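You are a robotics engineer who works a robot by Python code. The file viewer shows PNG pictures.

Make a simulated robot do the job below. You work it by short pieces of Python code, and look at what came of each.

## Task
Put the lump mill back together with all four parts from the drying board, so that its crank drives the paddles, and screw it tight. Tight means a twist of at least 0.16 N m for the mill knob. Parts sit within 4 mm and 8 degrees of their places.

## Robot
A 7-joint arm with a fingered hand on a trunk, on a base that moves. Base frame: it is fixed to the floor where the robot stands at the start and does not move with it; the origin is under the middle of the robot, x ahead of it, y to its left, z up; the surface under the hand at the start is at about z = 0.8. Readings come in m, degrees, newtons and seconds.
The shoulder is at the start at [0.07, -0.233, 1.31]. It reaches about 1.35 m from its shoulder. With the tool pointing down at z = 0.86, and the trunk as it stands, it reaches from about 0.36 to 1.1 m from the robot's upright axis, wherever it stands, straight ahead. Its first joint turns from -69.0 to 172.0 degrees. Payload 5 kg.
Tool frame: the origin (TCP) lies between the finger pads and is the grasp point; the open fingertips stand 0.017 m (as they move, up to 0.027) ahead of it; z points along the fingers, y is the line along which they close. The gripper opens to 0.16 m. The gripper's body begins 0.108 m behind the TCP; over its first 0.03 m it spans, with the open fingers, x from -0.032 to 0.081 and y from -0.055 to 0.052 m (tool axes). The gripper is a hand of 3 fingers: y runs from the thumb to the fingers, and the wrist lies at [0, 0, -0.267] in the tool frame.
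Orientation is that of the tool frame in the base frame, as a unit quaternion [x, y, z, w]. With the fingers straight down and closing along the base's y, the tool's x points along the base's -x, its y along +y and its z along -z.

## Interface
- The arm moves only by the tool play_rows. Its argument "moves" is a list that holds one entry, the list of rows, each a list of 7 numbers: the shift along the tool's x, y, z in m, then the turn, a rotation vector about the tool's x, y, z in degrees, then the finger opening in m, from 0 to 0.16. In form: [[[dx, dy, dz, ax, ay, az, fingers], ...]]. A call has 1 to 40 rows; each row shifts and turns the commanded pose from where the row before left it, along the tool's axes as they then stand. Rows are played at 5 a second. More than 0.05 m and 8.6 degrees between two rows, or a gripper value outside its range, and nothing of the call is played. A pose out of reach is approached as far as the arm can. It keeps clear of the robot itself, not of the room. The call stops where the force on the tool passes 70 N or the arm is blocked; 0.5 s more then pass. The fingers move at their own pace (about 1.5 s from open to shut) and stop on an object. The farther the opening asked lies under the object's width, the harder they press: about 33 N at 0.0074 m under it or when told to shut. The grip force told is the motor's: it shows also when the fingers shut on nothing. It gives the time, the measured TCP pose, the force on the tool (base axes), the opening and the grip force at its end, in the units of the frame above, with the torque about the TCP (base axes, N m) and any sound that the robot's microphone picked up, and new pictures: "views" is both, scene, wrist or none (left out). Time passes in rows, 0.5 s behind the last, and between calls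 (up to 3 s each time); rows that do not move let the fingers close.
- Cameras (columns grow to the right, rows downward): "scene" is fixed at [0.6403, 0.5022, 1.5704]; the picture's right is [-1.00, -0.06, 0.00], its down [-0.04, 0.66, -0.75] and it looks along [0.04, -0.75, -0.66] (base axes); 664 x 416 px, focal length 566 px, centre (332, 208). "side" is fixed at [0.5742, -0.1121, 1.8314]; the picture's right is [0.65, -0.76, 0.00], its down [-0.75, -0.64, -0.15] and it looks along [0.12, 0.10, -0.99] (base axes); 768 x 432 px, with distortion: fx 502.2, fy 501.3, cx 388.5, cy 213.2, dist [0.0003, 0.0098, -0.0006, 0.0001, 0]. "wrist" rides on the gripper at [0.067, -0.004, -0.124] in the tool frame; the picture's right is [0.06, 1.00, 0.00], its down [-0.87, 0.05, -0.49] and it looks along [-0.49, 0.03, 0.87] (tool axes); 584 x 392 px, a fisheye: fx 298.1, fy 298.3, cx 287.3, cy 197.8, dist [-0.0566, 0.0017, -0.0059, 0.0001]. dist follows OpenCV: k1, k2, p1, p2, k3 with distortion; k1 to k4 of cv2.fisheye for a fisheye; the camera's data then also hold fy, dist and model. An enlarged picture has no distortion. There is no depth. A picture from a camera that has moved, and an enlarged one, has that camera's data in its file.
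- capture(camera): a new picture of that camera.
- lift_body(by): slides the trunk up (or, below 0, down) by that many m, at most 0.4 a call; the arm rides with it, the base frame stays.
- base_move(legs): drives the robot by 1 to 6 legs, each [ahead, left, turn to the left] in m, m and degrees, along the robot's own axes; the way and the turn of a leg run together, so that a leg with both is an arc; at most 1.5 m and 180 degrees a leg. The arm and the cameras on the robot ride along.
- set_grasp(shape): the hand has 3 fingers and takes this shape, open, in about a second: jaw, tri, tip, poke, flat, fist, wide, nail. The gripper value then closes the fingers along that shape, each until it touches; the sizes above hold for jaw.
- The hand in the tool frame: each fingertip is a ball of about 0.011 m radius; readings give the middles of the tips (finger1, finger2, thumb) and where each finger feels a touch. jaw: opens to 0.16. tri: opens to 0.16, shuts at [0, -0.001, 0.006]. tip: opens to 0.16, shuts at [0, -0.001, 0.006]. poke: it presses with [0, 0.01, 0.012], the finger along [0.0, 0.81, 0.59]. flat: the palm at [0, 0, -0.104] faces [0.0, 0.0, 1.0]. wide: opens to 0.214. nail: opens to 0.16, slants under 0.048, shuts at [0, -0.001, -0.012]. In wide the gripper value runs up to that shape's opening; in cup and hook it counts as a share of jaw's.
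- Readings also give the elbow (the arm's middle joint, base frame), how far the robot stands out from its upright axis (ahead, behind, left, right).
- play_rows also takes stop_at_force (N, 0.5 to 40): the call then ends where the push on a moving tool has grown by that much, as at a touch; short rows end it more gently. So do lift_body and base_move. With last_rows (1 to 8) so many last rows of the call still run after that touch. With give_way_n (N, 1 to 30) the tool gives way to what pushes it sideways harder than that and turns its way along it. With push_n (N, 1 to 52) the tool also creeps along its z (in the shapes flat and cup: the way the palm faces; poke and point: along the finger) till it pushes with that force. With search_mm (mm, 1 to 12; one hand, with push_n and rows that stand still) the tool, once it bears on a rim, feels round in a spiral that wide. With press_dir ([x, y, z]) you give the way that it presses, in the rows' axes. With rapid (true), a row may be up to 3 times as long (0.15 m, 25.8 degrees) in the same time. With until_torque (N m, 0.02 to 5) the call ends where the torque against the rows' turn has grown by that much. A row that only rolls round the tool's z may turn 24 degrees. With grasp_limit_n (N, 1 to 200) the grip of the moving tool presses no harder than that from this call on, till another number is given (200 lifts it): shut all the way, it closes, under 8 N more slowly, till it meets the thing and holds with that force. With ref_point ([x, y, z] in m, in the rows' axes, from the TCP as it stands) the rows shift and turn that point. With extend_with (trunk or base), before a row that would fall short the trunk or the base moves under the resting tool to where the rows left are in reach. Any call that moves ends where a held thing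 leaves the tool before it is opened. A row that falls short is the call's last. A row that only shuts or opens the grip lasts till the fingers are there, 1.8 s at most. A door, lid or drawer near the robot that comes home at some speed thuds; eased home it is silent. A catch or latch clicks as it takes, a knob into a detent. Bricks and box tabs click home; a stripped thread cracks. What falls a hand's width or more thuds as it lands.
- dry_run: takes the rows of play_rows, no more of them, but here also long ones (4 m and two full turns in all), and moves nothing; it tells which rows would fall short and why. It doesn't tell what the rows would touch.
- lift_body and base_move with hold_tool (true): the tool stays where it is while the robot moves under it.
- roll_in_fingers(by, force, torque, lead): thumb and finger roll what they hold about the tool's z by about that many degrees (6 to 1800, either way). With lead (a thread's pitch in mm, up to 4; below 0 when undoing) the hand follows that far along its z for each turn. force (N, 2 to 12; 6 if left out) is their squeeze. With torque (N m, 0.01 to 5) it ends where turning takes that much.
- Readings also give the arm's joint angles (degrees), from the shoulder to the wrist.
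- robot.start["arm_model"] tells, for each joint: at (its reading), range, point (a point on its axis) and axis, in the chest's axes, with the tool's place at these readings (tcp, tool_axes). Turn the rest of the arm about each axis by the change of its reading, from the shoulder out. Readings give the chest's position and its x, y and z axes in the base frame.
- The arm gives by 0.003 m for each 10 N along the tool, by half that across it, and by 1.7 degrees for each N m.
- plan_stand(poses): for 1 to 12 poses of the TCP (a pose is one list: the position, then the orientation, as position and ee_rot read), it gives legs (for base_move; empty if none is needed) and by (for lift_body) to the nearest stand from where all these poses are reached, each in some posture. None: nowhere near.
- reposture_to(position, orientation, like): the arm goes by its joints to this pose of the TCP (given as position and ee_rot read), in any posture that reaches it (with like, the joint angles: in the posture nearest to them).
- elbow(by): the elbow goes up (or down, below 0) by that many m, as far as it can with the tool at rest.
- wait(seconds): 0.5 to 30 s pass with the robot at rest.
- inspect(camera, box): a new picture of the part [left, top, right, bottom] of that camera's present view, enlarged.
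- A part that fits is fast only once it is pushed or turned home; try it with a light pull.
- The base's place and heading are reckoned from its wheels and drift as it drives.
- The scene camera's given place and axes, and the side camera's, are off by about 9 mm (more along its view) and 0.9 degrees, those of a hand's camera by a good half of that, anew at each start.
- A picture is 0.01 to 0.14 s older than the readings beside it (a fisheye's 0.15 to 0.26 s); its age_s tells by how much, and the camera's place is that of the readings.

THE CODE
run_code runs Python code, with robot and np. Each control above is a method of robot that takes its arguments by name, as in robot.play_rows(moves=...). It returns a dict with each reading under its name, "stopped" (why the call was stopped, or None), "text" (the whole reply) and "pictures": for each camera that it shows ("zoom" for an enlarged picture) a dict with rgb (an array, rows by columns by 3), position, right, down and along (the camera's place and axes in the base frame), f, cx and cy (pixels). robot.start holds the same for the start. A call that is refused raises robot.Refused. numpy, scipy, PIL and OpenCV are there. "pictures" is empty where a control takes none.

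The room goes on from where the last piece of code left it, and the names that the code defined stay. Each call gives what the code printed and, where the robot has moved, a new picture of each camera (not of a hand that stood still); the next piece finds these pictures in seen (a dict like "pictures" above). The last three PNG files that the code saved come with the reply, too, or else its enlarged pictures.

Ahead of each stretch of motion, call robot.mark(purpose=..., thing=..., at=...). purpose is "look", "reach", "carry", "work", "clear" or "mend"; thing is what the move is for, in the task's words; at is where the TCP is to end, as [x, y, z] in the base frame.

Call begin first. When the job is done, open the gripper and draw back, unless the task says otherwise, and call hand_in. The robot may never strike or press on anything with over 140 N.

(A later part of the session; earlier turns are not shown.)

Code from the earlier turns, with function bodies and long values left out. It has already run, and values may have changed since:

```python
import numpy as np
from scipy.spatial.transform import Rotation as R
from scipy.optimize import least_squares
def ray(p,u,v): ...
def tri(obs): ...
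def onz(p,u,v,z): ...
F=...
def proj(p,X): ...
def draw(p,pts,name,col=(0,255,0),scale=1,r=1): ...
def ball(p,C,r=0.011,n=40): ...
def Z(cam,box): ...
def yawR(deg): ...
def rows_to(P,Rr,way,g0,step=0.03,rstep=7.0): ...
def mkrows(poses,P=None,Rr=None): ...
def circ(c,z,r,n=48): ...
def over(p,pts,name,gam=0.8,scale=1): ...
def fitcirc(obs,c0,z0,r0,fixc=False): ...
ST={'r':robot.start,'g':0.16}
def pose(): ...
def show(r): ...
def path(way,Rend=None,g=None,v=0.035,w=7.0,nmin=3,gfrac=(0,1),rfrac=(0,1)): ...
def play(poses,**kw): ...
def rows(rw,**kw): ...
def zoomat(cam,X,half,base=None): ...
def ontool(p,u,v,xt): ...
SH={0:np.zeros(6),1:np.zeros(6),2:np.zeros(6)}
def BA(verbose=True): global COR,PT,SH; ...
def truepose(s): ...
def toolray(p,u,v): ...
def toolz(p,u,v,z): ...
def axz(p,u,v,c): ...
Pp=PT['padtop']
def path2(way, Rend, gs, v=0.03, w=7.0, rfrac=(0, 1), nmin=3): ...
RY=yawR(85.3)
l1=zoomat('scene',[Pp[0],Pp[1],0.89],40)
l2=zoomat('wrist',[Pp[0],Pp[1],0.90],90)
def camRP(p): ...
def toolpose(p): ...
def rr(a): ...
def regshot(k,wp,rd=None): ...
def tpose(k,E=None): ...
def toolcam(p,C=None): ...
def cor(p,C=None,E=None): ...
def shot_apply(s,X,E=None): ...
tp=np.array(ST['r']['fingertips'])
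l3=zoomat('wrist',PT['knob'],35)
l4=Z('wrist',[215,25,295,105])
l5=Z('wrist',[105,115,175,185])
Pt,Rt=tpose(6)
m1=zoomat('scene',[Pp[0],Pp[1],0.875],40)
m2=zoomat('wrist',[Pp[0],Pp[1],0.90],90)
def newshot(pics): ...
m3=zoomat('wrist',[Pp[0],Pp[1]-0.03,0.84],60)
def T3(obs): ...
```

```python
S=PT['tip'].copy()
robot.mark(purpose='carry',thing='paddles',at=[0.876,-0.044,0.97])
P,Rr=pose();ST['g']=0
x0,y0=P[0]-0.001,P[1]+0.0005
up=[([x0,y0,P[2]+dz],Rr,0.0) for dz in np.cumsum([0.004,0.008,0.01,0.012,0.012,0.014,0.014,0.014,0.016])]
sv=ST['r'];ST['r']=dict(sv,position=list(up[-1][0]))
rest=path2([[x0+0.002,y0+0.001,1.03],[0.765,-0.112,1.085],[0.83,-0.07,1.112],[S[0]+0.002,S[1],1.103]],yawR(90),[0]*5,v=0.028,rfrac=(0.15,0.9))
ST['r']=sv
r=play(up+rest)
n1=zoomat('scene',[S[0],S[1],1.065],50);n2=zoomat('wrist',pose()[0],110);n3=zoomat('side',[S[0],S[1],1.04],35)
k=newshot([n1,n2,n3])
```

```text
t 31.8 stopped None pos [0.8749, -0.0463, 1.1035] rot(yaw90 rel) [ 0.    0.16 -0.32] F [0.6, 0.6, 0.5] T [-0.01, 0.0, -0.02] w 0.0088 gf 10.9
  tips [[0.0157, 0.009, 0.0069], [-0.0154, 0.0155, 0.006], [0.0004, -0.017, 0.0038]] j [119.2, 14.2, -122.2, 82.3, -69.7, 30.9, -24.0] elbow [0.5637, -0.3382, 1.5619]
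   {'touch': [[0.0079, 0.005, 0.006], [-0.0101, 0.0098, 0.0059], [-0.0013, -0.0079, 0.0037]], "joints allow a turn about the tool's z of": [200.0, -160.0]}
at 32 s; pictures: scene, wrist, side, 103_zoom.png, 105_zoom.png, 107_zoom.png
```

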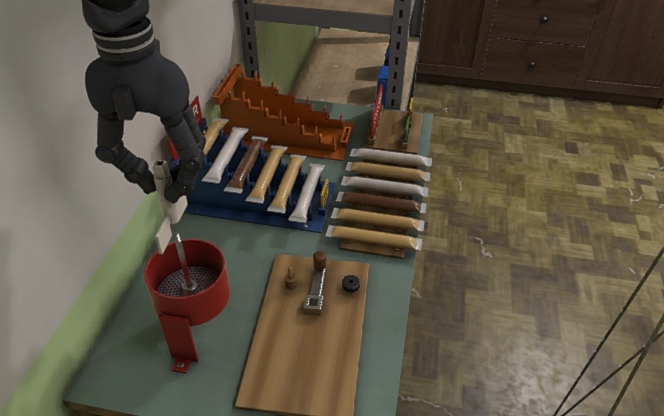

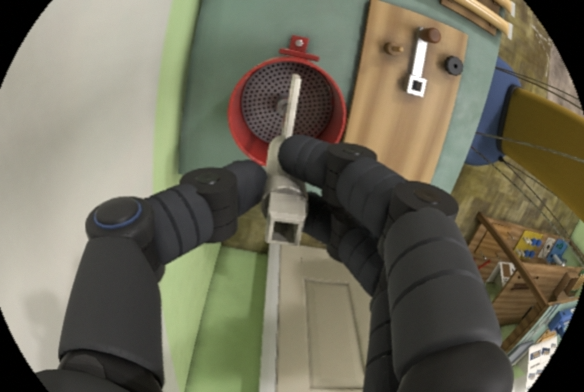

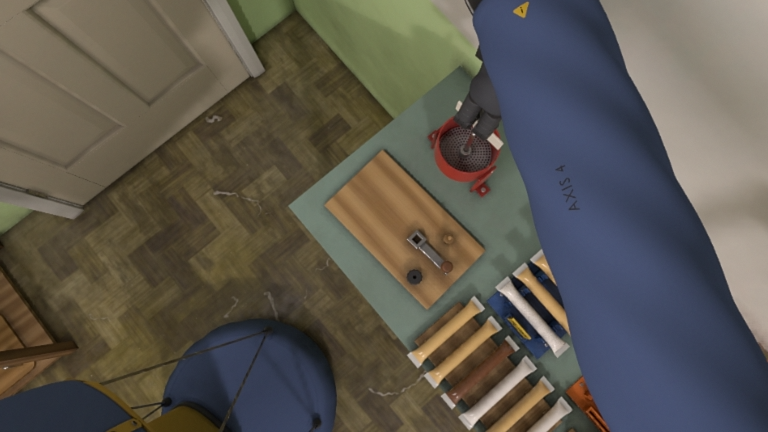

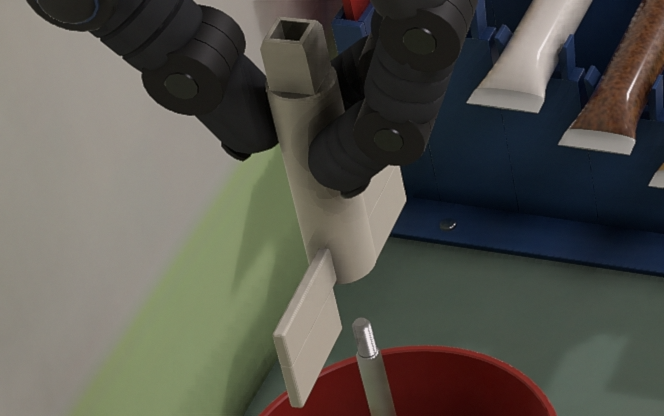

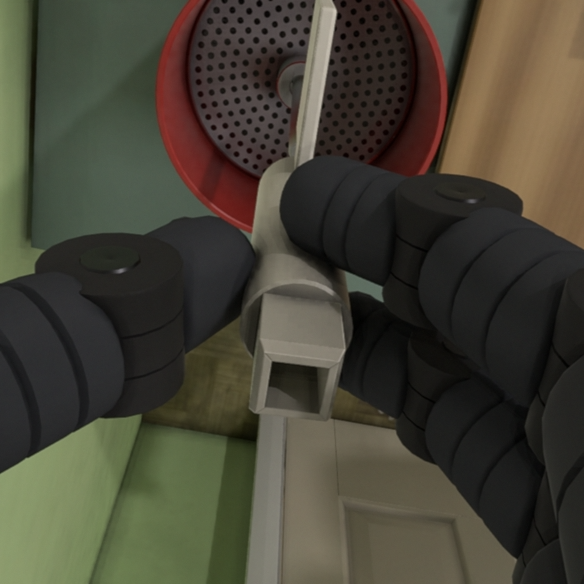

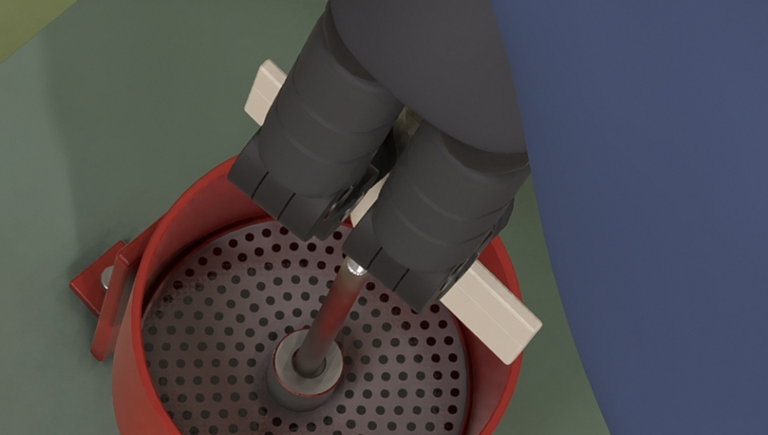

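```python
n4=Z('wrist',[255,25,335,105]);n4['shot']=k
def seg(a,b,n=12): return np.linspace(np.array(a,float),np.array(b,float),n)
def padwire():
    w=[];h=0.0062
    c=[(h,h,0),(h,-h,0),(-h,-h,0),(-h,h,0)]
    for i in range(4): w.append(seg(c[i],c[(i+1)%4],5))
    w+=[circ([0,0],-0.0185,0.0105,30),circ([0,0],-0.094,0.0105,30)]
    for s in (1,-1):
        for x in (0.002,-0.002):
            w+=[seg((x,s*0.0105,-0.0785),(x,s*0.05,-0.0785)),seg((x,s*0.05,-0.0785),(x,s*0.05,-0.1105)),seg((x,s*0.05,-0.1105),(x,s*0.013,-0.1105))]
    return np.vstack(w)
def fitpose(obs,x0,prior=None):
    def res(x):
        Rm=R.from_rotvec(x[3:6]);r=[]
        for p,u,v,m in obs:
            q=cor(p);X=x[:3]+Rm.apply(m);d=(X-q['position'])@q['along'];r+=list((proj(q,X)[0]-[u,v])*d/q['f']*1000)
        if prior is not None: r+=list(prior(x))
        return np.array(r)
    s=least_squares(res,x0,x_scale=[.001]*3+[.01]*3);print(np.round(s.fun,1));return s.x
obs=[(n1,289.5,30,(0,0,0)),(n1,279,332,(0,0.05,-0.0785)),(n1,299,406,(0,0.05,-0.1105)),(n2,293,388,(0,0,0)),(n2,325,8,(0,-0.05,-0.0785)),
(n3,271,64,(0,0.05,-0.0785)),(n3,249,110,(0,0.05,-0.1105)),(n3,539,322,(0,-0.05,-0.0785)),(n3,510,362,(0,-0.05,-0.1105))]
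x=fitpose(obs,np.r_[S[0],S[1],1.13,0,0,-0.1]);print(x[:3],np.degrees(x[3:]))
Rm=R.from_rotvec(x[3:]);print('tube bottom',x[:3]+Rm.apply([0,0,-0.094]),S)
Wm=x[:3]+Rm.apply(padwire())
over(n1,[Wm,circ(S,S[2],0.002,10)],'n1.png',scale=2);over(n3,[Wm],'n3.png');over(n4,[Wm,PT['bolt'][None],circ(S,0.9437,0.0581,200)],'n4.png')
```

```text
[ 0.1 -0.2 -0.   0.4 -0.2 -0.2 -0.7  0.4 -0.3 -0.8 -1.8 -0.3  0.  -0.9 -0.   1.6  0.8  0.2]
[ 0.8748 -0.046   1.1354] [ 0.1601 -0.4914 -5.6074]
tube bottom [ 0.8756 -0.0458  1.0414] [ 0.8749 -0.0445  1.0132]
at 32 s; pictures: n1.png, n3.png, n4.png
```

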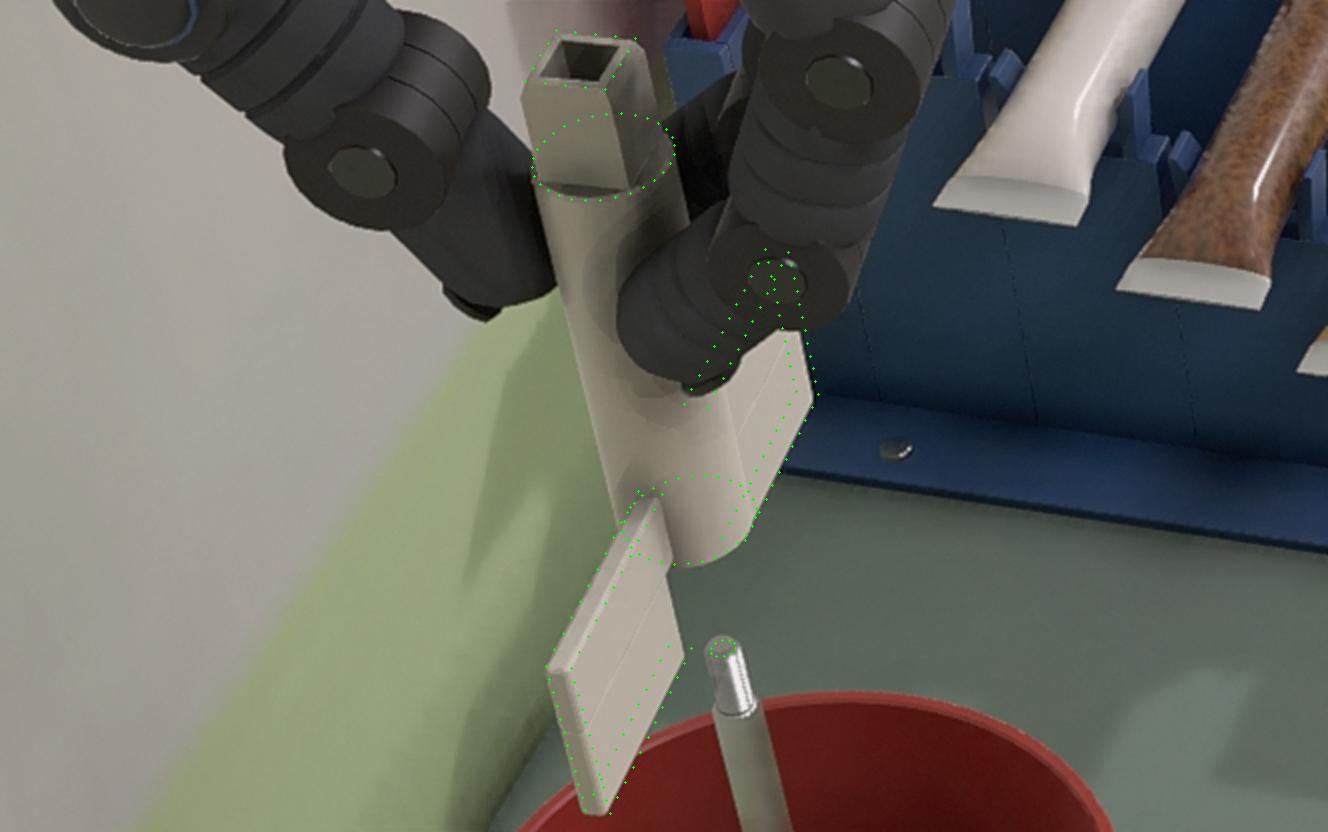

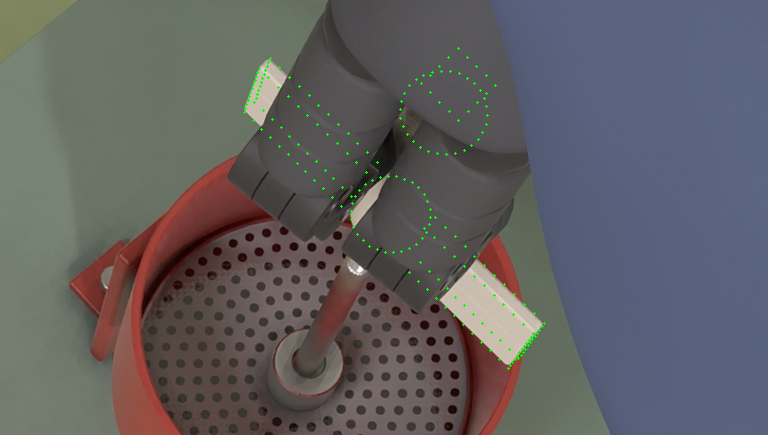

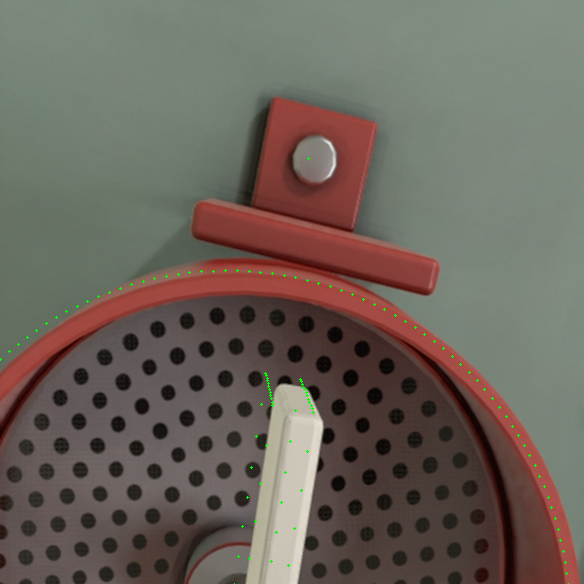

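```python
P,Rr=pose();tx,ty=P[0]-0.0004,P[1]+0.0009
r=play([([tx,ty,z],Rr,0) for z in np.arange(P[2]-0.005,1.03,-0.005)],stop_at_force=4)
o1=zoomat('scene',[S[0],S[1],pose()[0][2]-0.04],50);o2=zoomat('wrist',pose()[0],130)
```

```text
t 35.0 stopped None pos [0.8761, -0.0458, 1.0311] rot(yaw90 rel) [0.   0.16 0.32] F [-0.8, 0.7, -0.2] T [0.01, 0.02, 0.04] w 0.0088 gf 11.2
  tips [[0.0157, 0.009, 0.0069], [-0.0154, 0.0155, 0.006], [0.0004, -0.017, 0.0038]] j [114.4, 14.6, -122.5, 83.2, -67.0, 26.2, -23.0] elbow [0.5804, -0.3418, 1.5202]
   {'touch': [[0.0078, 0.006, 0.0058], [-0.0098, 0.0096, 0.0075], [-0.0015, -0.0077, 0.0037]], "joints allow a turn about the tool's z of": [200.0, -160.0]}
at 35 s; pictures: scene, wrist, side, 112_zoom.png, 114_zoom.png
```

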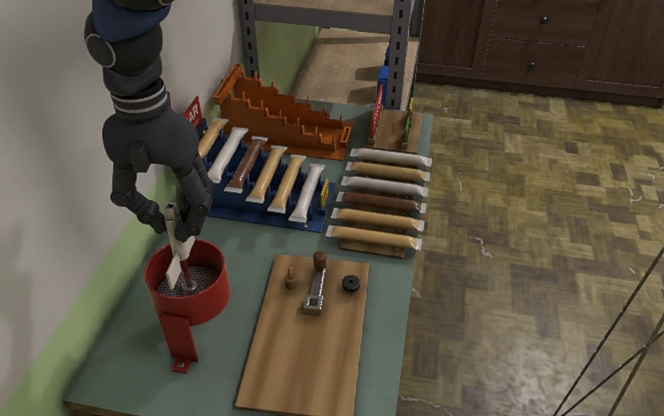

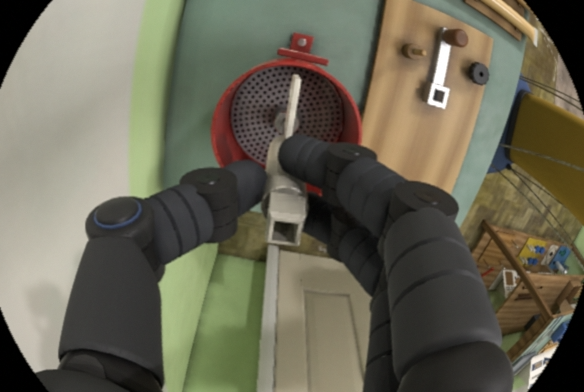

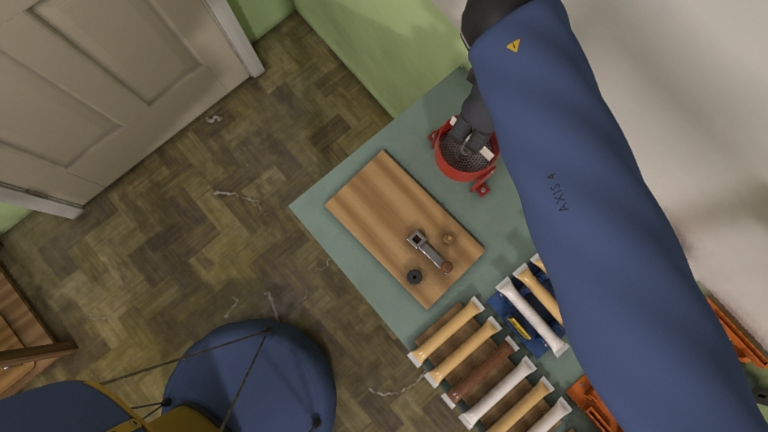

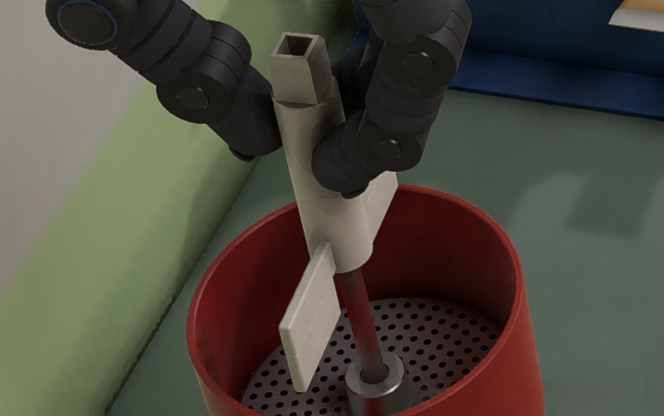

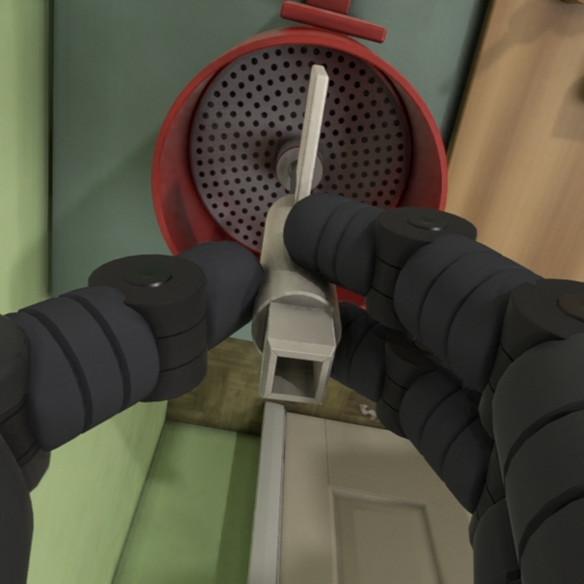

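```python
P,Rr=pose();tx,ty=P[0]-0.0002,P[1]+0.0005
r=play([([tx,ty,z],Rr,0) for z in list(np.arange(P[2]-0.005,0.972,-0.005))+[0.970,0.968,0.966,0.964,0.962,0.960]],stop_at_force=4)
o1=zoomat('scene',[S[0],S[1],pose()[0][2]-0.01],50);o2=zoomat('wrist',pose()[0],130)
```

```text
t 38.9 stopped stopped in row 17: the force on the tool changed by as much as was asked; the commanded pose now lies on the row's line, as far along as the tool got pos [0.8759, -0.0442, 0.9667] rot(yaw90 rel) [0.08 0.08 0.32] F [0.2, 0.1, 1.9] T [0.03, 0.02, -0.03] w 0.0098 gf 15.6
  tips [[0.0145, 0.0085, 0.0056], [-0.0154, 0.0155, 0.006], [0.0004, -0.017, 0.0038]] j [110.1, 14.4, -123.5, 83.1, -64.0, 22.4, -22.1] elbow [0.595, -0.3428, 1.4859]
   {'touch': [[0.0086, 0.0042, 0.0055], [-0.0096, 0.0097, 0.006], [-0.0004, -0.0074, 0.0043]], "joints allow a turn about the tool's z of": [200.0, -160.0], 'stopped in row 17': "the force on the tool changed by as much as was asked; the commanded pose now lies on the row's line, as far along as the tool got"}
at 39 s; pictures: scene, wrist, side, 118_zoom.png, 120_zoom.png
```

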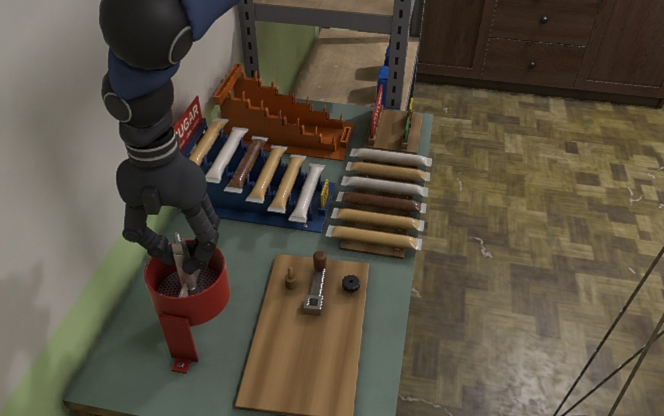

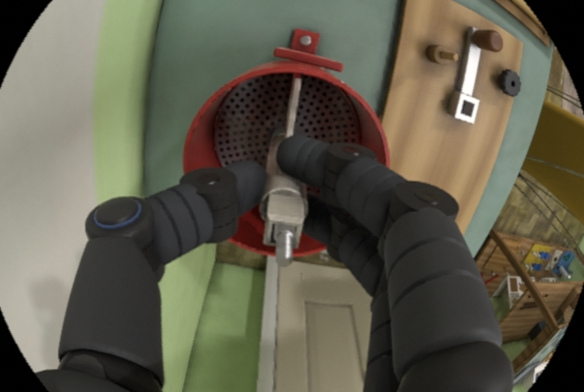

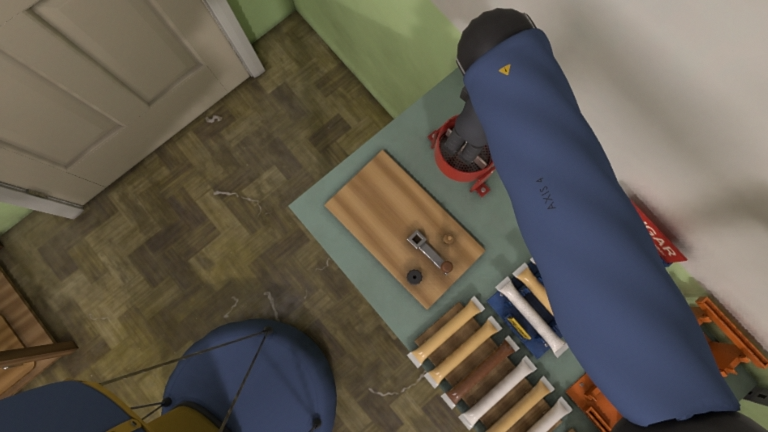

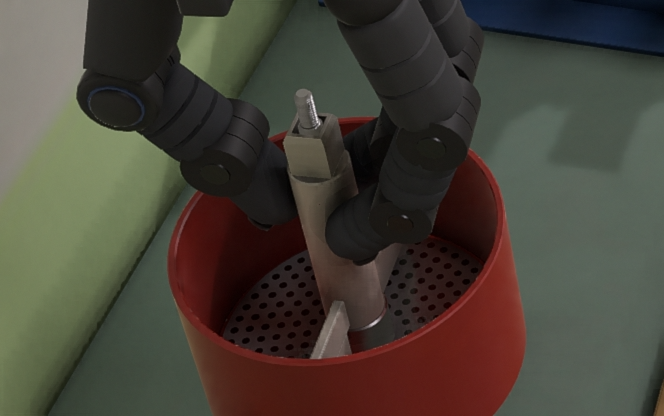

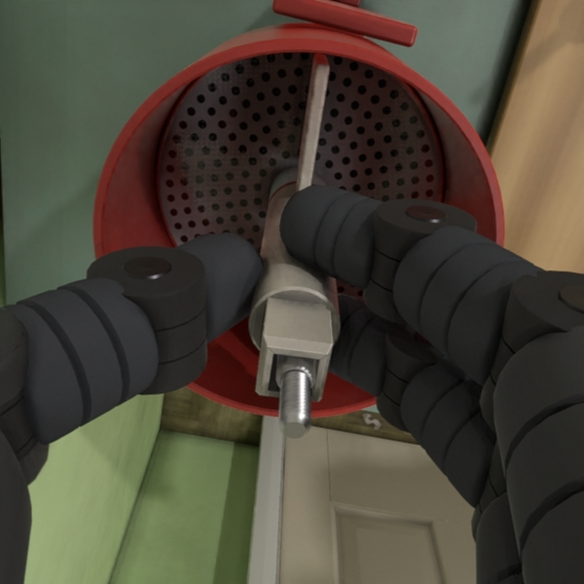

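```python
P,Rr=pose()
robot.mark(purpose='clear',thing='paddles',at=[float(P[0]),float(P[1]),1.03])
r=play([(P,Rr,0.022),(P+[0,0,0.002],Rr,0.032),(P+[0,0,0.012],Rr,0.04),(P+[0,0,0.03],Rr,0.044),(P+[0,0,0.05],Rr,0.044),(P+[-0.001,0,0.066],Rr,0.044)])
C=PT['crank'].copy();G=np.array([C[0],C[1],0.8365])
robot.mark(purpose='reach',thing='crank',at=[float(G[0]),float(G[1]),0.827])
r=play(path2([[0.86,-0.047,1.048],[0.78,-0.064,1.03],[G[0]+0.012,G[1]+0.002,0.93],[G[0]+0.001,G[1],0.875],G+[0.001,0,0]],RY,[0.044]*6,v=0.032,rfrac=(0.1,0.7)))
p1=zoomat('scene',C,35);p2=zoomat('wrist',C,80);p3=zoomat('scene',[S[0],S[1],0.99],22);p4=zoomat('side',[S[0],S[1],0.96],30)
k=newshot([p1,p2])
```

```text
t 41.1 stopped None pos [0.8741, -0.0433, 1.0345] rot(yaw90 rel) [ 0.16 -0.    0.24] F [0.1, 0.4, 0.6] T [0.0, -0.01, 0.02] w 0.0449 gf 0.2
  tips [[0.0144, 0.0334, 0.0063], [-0.0153, 0.0326, 0.0055], [0.0, -0.0342, 0.0054]] j [114.1, 14.8, -121.7, 83.4, -67.5, 25.7, -22.9] elbow [0.5808, -0.3439, 1.5176]
   {"joints allow a turn about the tool's z of": [200.0, -160.0]}
t 44.4 stopped None pos [0.6921, -0.0829, 0.8347] rot(yaw90 rel) [-0.16  0.32 -4.94] F [-0.1, 0.2, -0.3] T [0.01, 0.01, 0.04] w 0.0452 gf 0.1
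  tips [[0.0144, 0.0334, 0.0063], [-0.0153, 0.0326, 0.0055], [0.0, -0.0342, 0.0054]] j [103.5, 23.9, -124.2, 109.1, -59.5, 2.9, -2.9] elbow [0.586, -0.4325, 1.4136]
   {"joints allow a turn about the tool's z of": [180.0, -170.0]}
at 44 s; pictures: scene, wrist, side, 127_zoom.png, 129_zoom.png, 131_zoom.png
```

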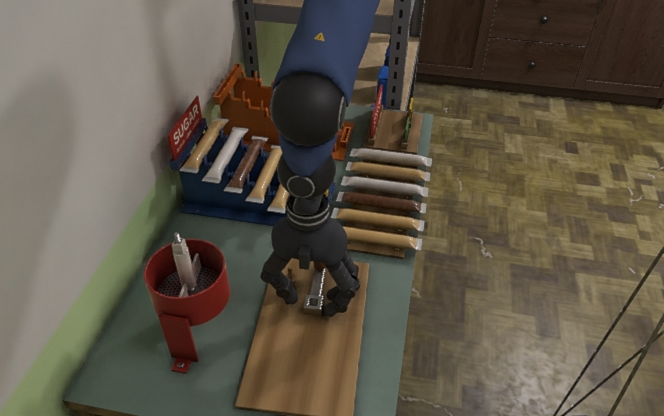

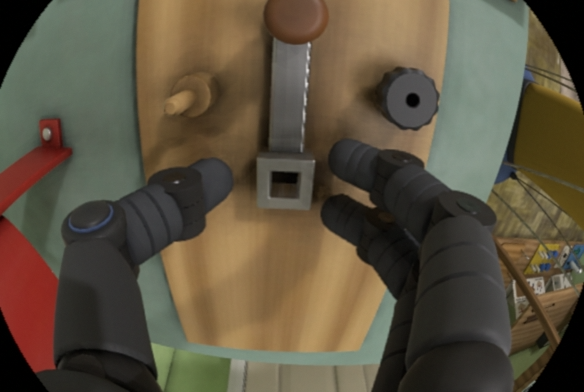

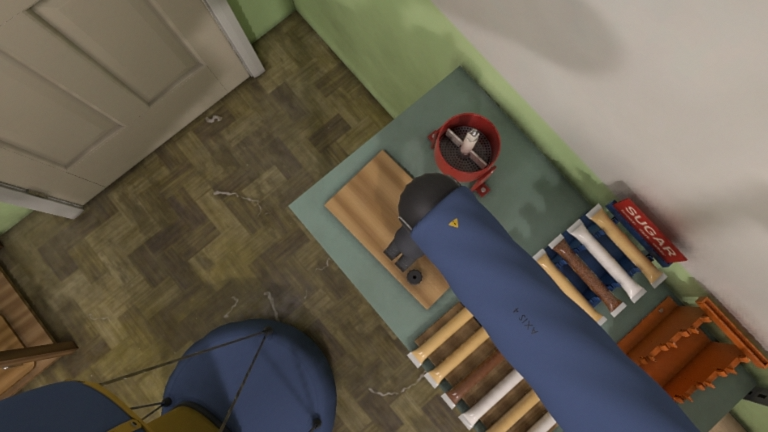

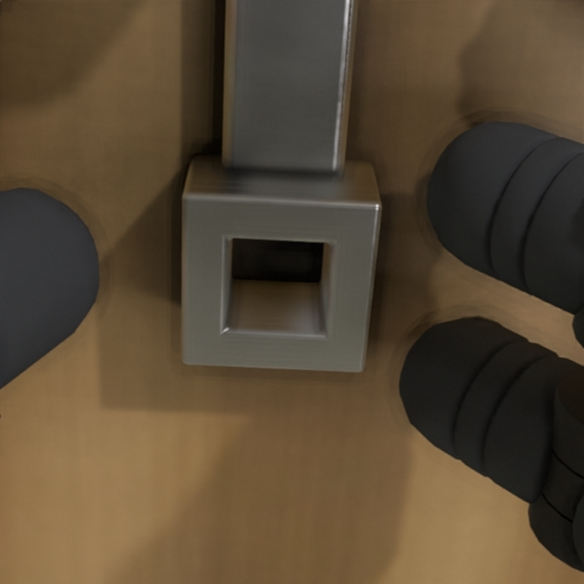

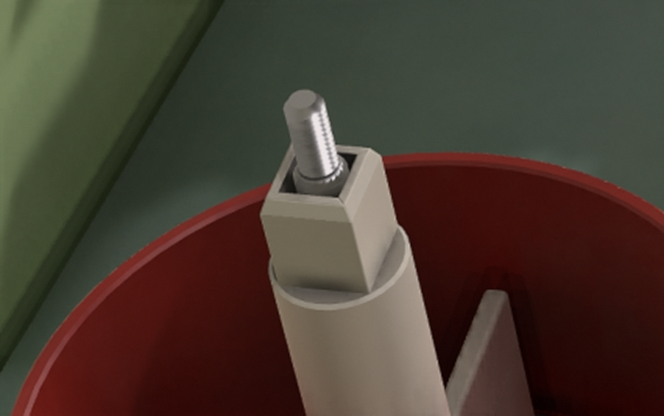

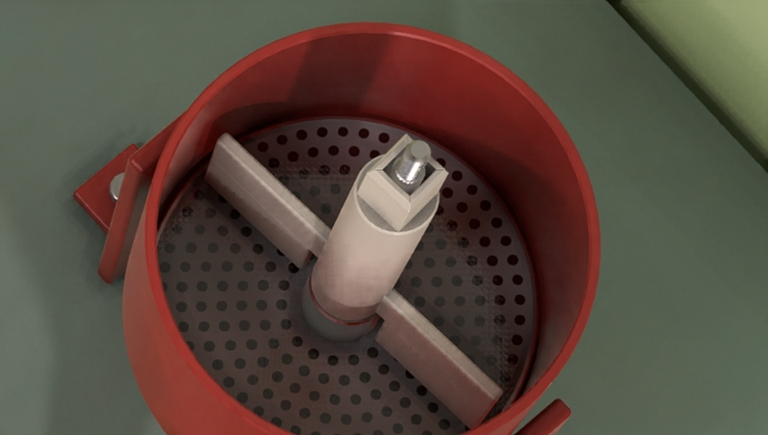

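```python
a=onz(cor(p4),226,135,0.9195);b=onz(cor(p4),500,393,0.9195);print(a,b,(a+b)/2,'paddle yaw',-np.degrees(np.arctan2((a-b)[0],(a-b)[1])))
def toolz(p,u,v,z):
    o,d=ray(toolcam(p),u,v);return o+d*(z-o[2])/d[2]
cs=[(182,196),(381,203),(363,372),(183,364)]
for z in (0.005,0.007,0.009):
    Q=np.array([toolz(p2,u,v,z) for u,v in cs]);print(z,Q.mean(0),np.linalg.norm(Q-np.roll(Q,1,0),axis=1),np.degrees(np.arctan2((Q[0]+Q[1]-Q[2]-Q[3])[1],(Q[0]+Q[1]-Q[2]-Q[3])[0])),np.degrees(np.arctan2(-(Q[1]+Q[2]-Q[0]-Q[3])[0],(Q[1]+Q[2]-Q[0]-Q[3])[1])))
p5=zoomat('wrist',PT['knob'],45);p5['shot']=k
p6=Z('wrist',[15,100,85,170]);p6['shot']=k
over(p1,[PT['crank'][None]]+[ball(cor(p1),shot_apply(k,t)) for t in np.array(ST['r']['fingertips'])],'p1.png',0.6)
over(p5,[PT['knob'][None]],'p5.png',0.6);over(p6,[PT['bolt'][None]],'p6.png')
```

```text
[0.8799 0.005  0.9195] [ 0.872  -0.0938  0.9195] [ 0.8759 -0.0444  0.9195] paddle yaw -4.541100668213198
0.005 [0.0014 0.0017 0.005 ] [0.0267 0.0271 0.0271 0.0268] -0.7730035141269417 -1.0806011575141992
0.007 [0.0004 0.0017 0.007 ] [0.0271 0.0275 0.0275 0.0272] -0.7730035141269407 -1.0806011575142027
0.009 [-0.0006  0.0018  0.009 ] [0.0276 0.0279 0.0279 0.0277] -0.7730035141269399 -1.0806011575142056
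at 44 s; pictures: p1.png, p5.png, p6.png
```

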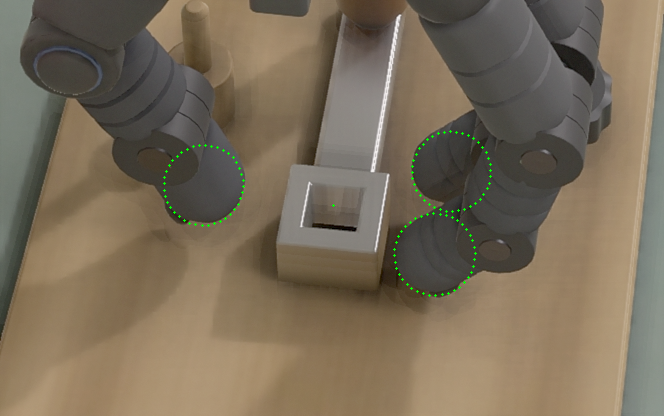

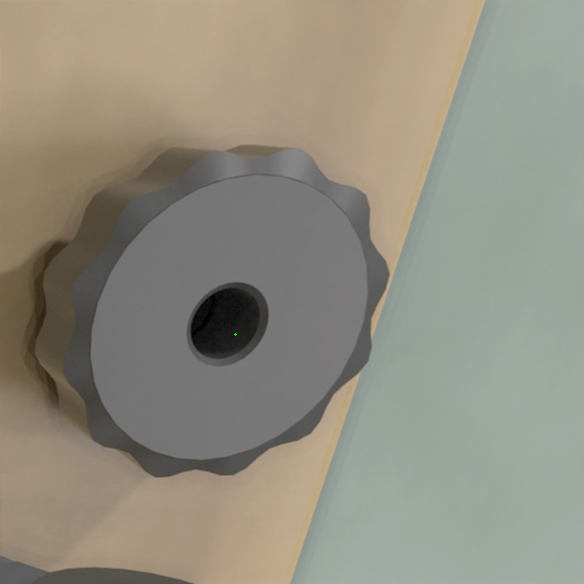

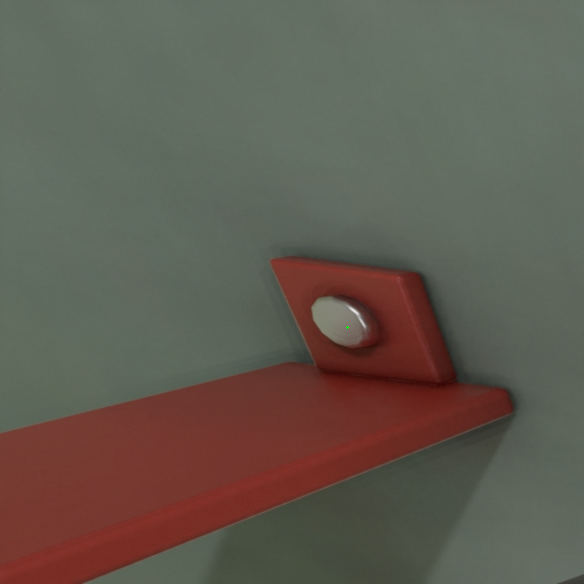

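```python
F['knob'].append((p5,228,323));F['bolt'].append((p6,338,320));F['crank']+=[(p2,277,286),(p1,333,206)]
r=rows([[-0.0007,0.0008,0.004,0,0,-0.5,0.040],[-0.0005,0.0006,0.0032,0,0,-0.4,0.035],[0,0,0,0,0,0,0.0],[0,0,0,0,0,0,0.0],[0,0,0,0,0,0,0.0]],grasp_limit_n=22)
q1=zoomat('scene',C,35);q2=zoomat('wrist',C,80)
k=newshot([q1,q2])
```

```text
t 46.2 stopped None pos [0.6905, -0.0817, 0.8283] rot(yaw90 rel) [-0.08  0.24 -4.13] F [-0.6, -0.6, -0.4] T [0.0, 0.0, -0.01] w 0.0282 gf 22.1
  tips [[0.015, 0.0217, 0.0047], [-0.015, 0.0222, 0.0053], [0.0004, -0.0218, 0.0032]] j [103.0, 23.8, -124.3, 109.1, -59.2, 2.2, -3.6] elbow [0.5871, -0.4322, 1.41]
   {'mean force': [-0.01, -0.28, -0.12], 'touch': [[0.0124, 0.0154, 0.0048], [-0.0153, 0.0139, 0.0051], [-0.0003, -0.0137, 0.0031]], "joints allow a turn about the tool's z of": [180.0, -170.0]}
at 46 s; pictures: scene, wrist, side, 138_zoom.png, 140_zoom.png
```

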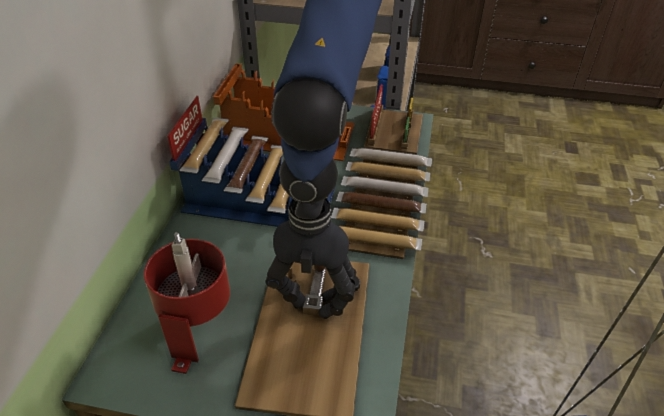

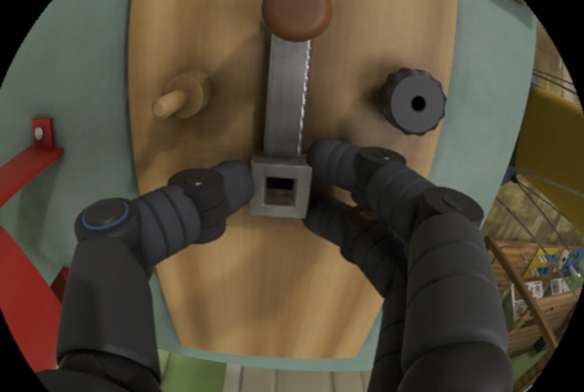

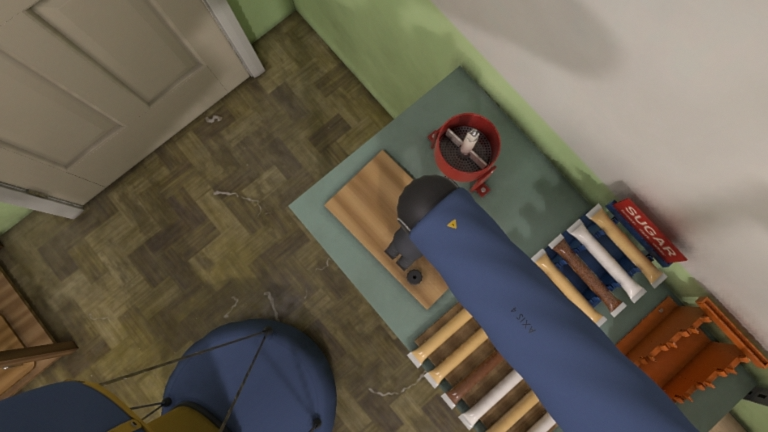

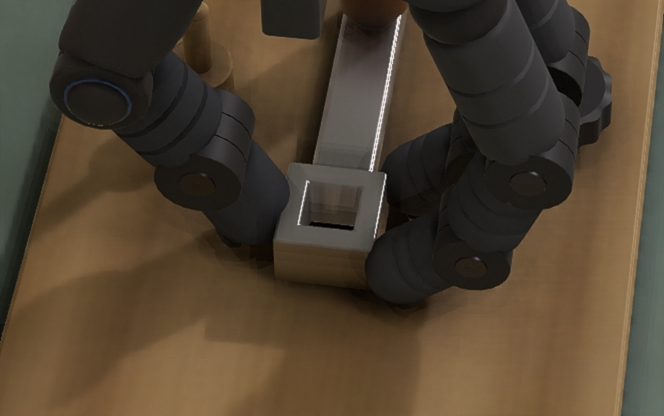

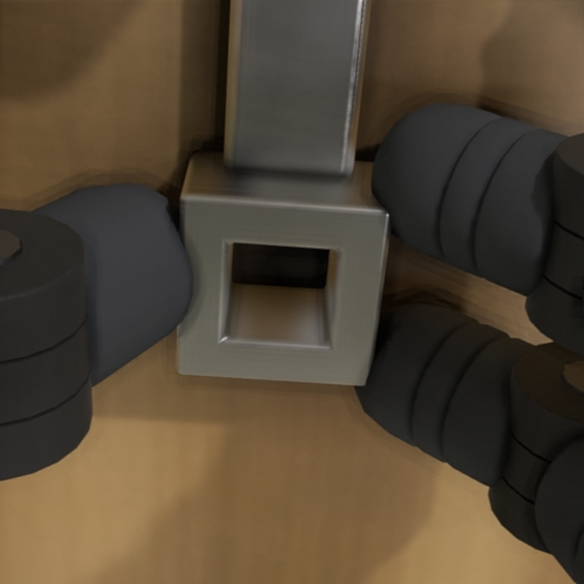

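```python
BA(False);S=PT['tip'].copy();print(S)
cs=[(180,199),(389,208),(366,385),(178,374)]
Q=np.array([toolz(q2,u,v,0.0005) for u,v in cs]);print(Q.mean(0),np.linalg.norm(Q-np.roll(Q,1,0),axis=1),np.degrees(np.arctan2(-(Q[1]+Q[2]-Q[0]-Q[3])[0],(Q[1]+Q[2]-Q[0]-Q[3])[1])))
robot.mark(purpose='carry',thing='crank',at=[float(S[0]),float(S[1]),1.0])
P,Rr=pose()
r=play(path2([P+[0.0005,0,0.05],[0.715,-0.078,0.965],[0.80,-0.06,1.052],[S[0],S[1],1.045]],Rr,[0]*5,v=0.028))
r1=zoomat('scene',[S[0],S[1]-0.01,1.02],35);r2=zoomat('wrist',pose()[0]-[0,0,0.01],70);r3=zoomat('side',[S[0],S[1]-0.03,1.03],30)
k=newshot([r1,r2,r3])
```

```text
[ 0.8749 -0.0445  1.0132]
[-0.0002 -0.0006  0.0005] [0.0275 0.0276 0.0281 0.0274] -0.3904036911736011
t 50.0 stopped None pos [0.8733, -0.0436, 1.0466] rot(yaw90 rel) [ 0.16  0.16 -3.97] F [-0.8, -0.4, -1.4] T [0.11, -0.04, -0.01] w 0.0278 gf 21.8
  tips [[0.015, 0.0217, 0.0047], [-0.015, 0.0222, 0.0053], [0.0004, -0.0218, 0.0032]] j [114.5, 15.0, -120.9, 83.3, -68.7, 26.1, -19.0] elbow [0.5807, -0.3457, 1.5242]
   {'touch': [[0.0123, 0.0154, 0.0048], [-0.015, 0.0133, 0.0056], [0.0006, -0.0125, 0.0044]], "joints allow a turn about the tool's z of": [190.0, -160.0]}
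at 50 s; pictures: scene, wrist, side, 144_zoom.png, 146_zoom.png, 148_zoom.png
```

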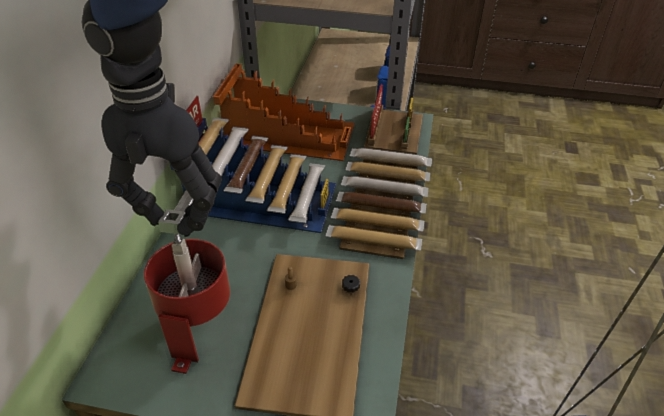

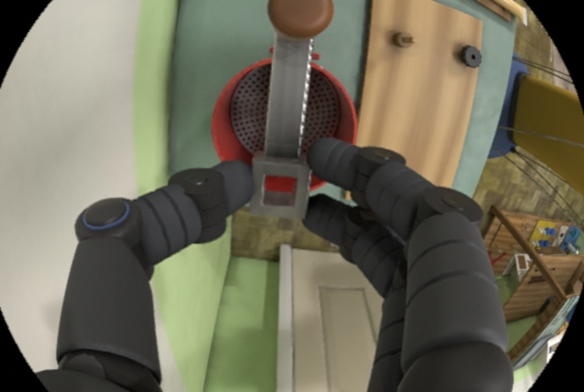

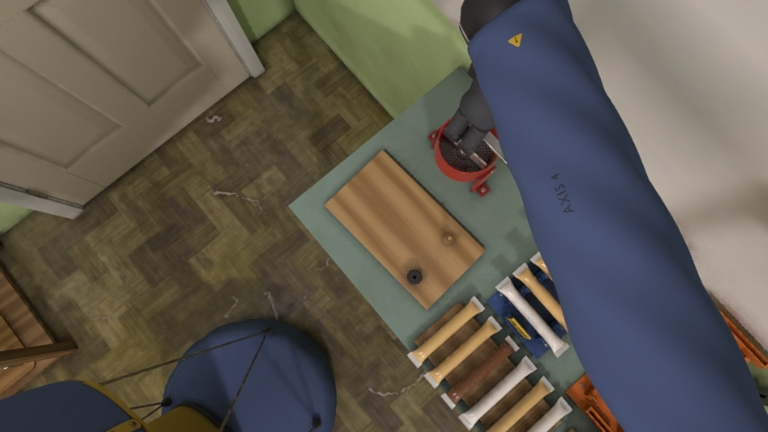

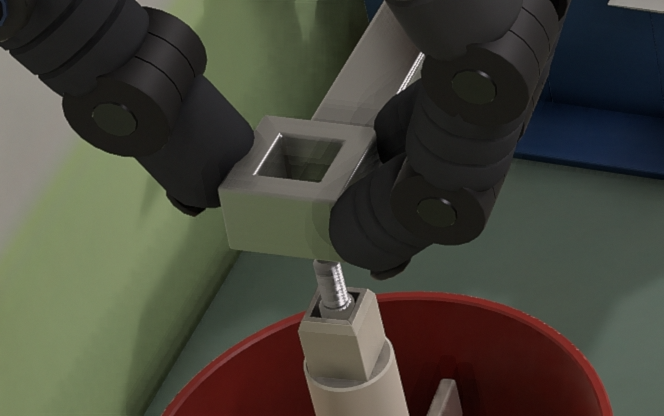

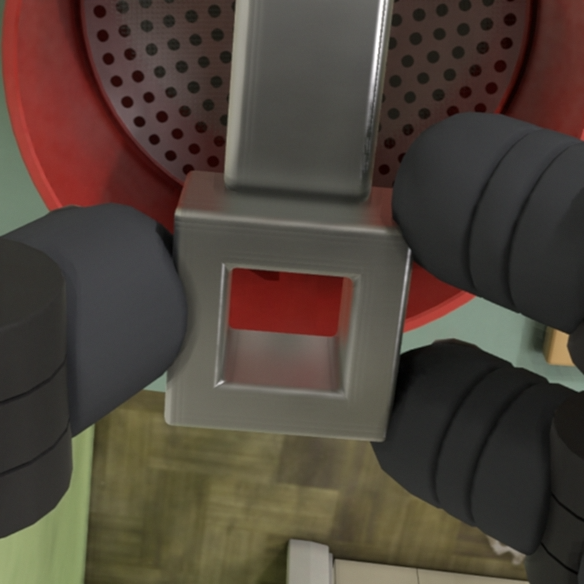

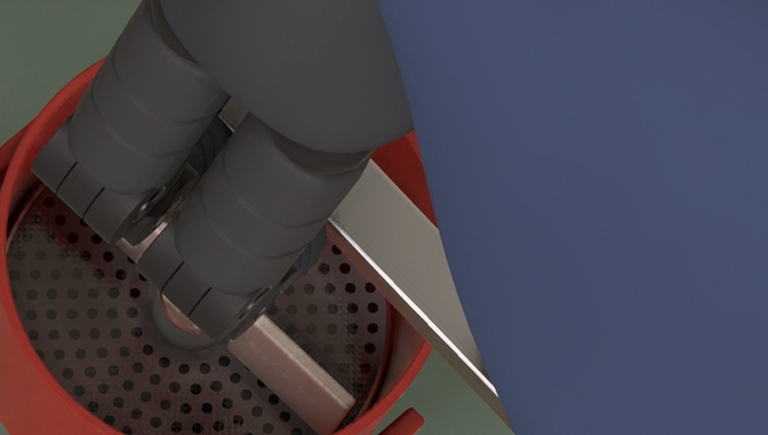

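```python
def crankwire():
    w=[]
    for h,z in ((0.014,0),(0.014,-0.0192),(0.0078,0)):
        c=[(h,h,z),(h,-h,z),(-h,-h,z),(-h,h,z)]
        for i in range(4): w.append(seg(c[i],c[(i+1)%4],8))
    for x in (0.009,-0.009):
        for z in (-0.0192,-0.013): w.append(seg((x,-0.014,z),(x,-0.09,z),25))
    return np.vstack(w)
h=0.0138
obs=[(r1,266,116,(h,-h,0)),(r1,376,126,(-h,-h,0)),(r1,219,189,(h,h,0)),(r1,229,249,(h,h,-0.0192)),(r1,299,157,(0,0,0)),
(r2,175,211,(h,-h,0)),(r2,412,226,(-h,-h,0)),(r2,386,441,(-h,h,0)),(r2,165,424,(h,h,0)),(r2,187,172,(h,-h,-0.0192))]
x=fitpose(obs,np.r_[S[0],S[1],1.046,0,0,-0.08]);print(x[:3],np.degrees(x[3:]),tpose(k)[0])
Wm=x[:3]+R.from_rotvec(x[3:]).apply(crankwire())
r4=zoomat('wrist',pose()[0]-[0,0.03,0.02],130);r4['shot']=k
over(r1,[Wm,circ(S,0.9988,0.004,10)],'r1.png');over(r3,[Wm,circ(S,0.9437,0.0581,100)],'r3.png');over(r4,[Wm,circ(S,0.9437,0.0581,100),PT['knob'][None]],'r4.png')
```

```text
[-0.2 -0.3  1.2  0.2  0.  -0.7  0.6  1.1  0.5 -0.2 -0.6 -0.  -0.3  0.4 -0.3  0.2 -0.5  0.4 -0.4 -0.3]
[ 0.8745 -0.0442  1.0467] [ 6.6487 -0.8119 -5.3858] [ 0.8734 -0.0434  1.0462]
at 50 s; pictures: r1.png, r3.png, r4.png
```

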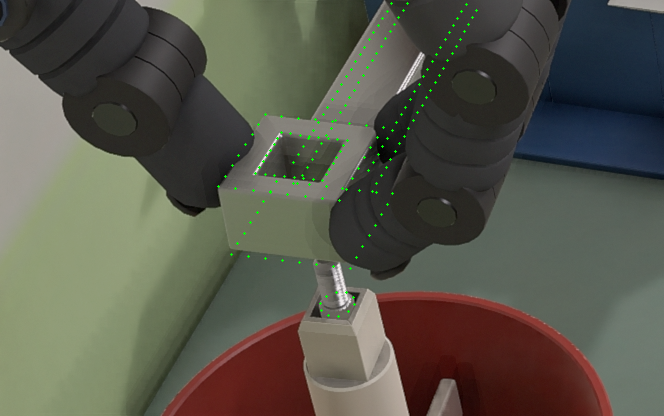

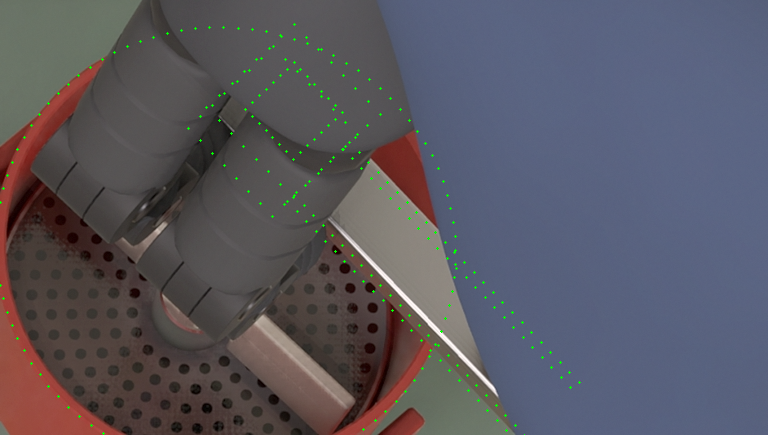

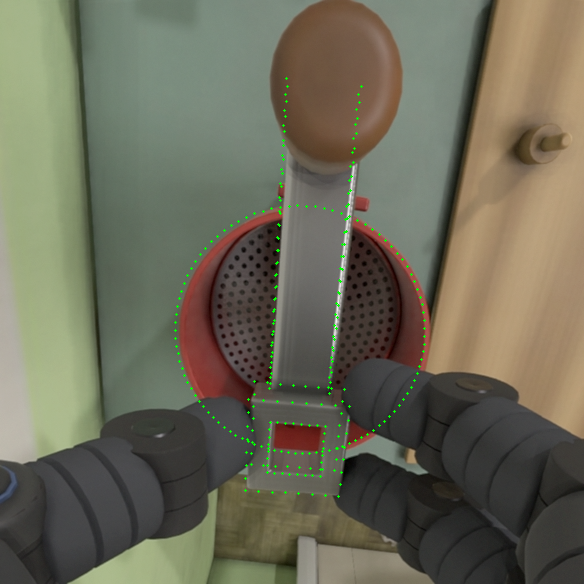

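```python
P,Rr=pose()
r=play([([P[0],P[1]-0.0004,z],Rr,0) for z in (P[2]-0.004,P[2]-0.011,P[2]-0.018,P[2]-0.023,P[2]-0.025)])
t1=zoomat('scene',[S[0],S[1],1.005],25);t2=zoomat('wrist',pose()[0]-[0,0,0.005],50)
k=newshot([t1,t2])
```

```text
t 51.5 stopped None pos [0.8752, -0.0453, 1.0195] rot(yaw90 rel) [ 0.    0.16 -4.3 ] F [-1.1, -0.6, -2.2] T [0.07, -0.01, 0.03] w 0.0278 gf 21.7
  tips [[0.015, 0.0217, 0.0047], [-0.015, 0.0222, 0.0053], [0.0004, -0.0218, 0.0032]] j [113.3, 14.8, -122.0, 83.4, -67.0, 25.0, -18.5] elbow [0.5836, -0.3446, 1.5106]
   {'touch': [[0.0117, 0.015, 0.0052], [-0.0147, 0.0142, 0.0056], [-0.0001, -0.0128, 0.0042]], "joints allow a turn about the tool's z of": [190.0, -160.0]}
at 51 s; pictures: scene, wrist, side, 154_zoom.png, 156_zoom.png
```

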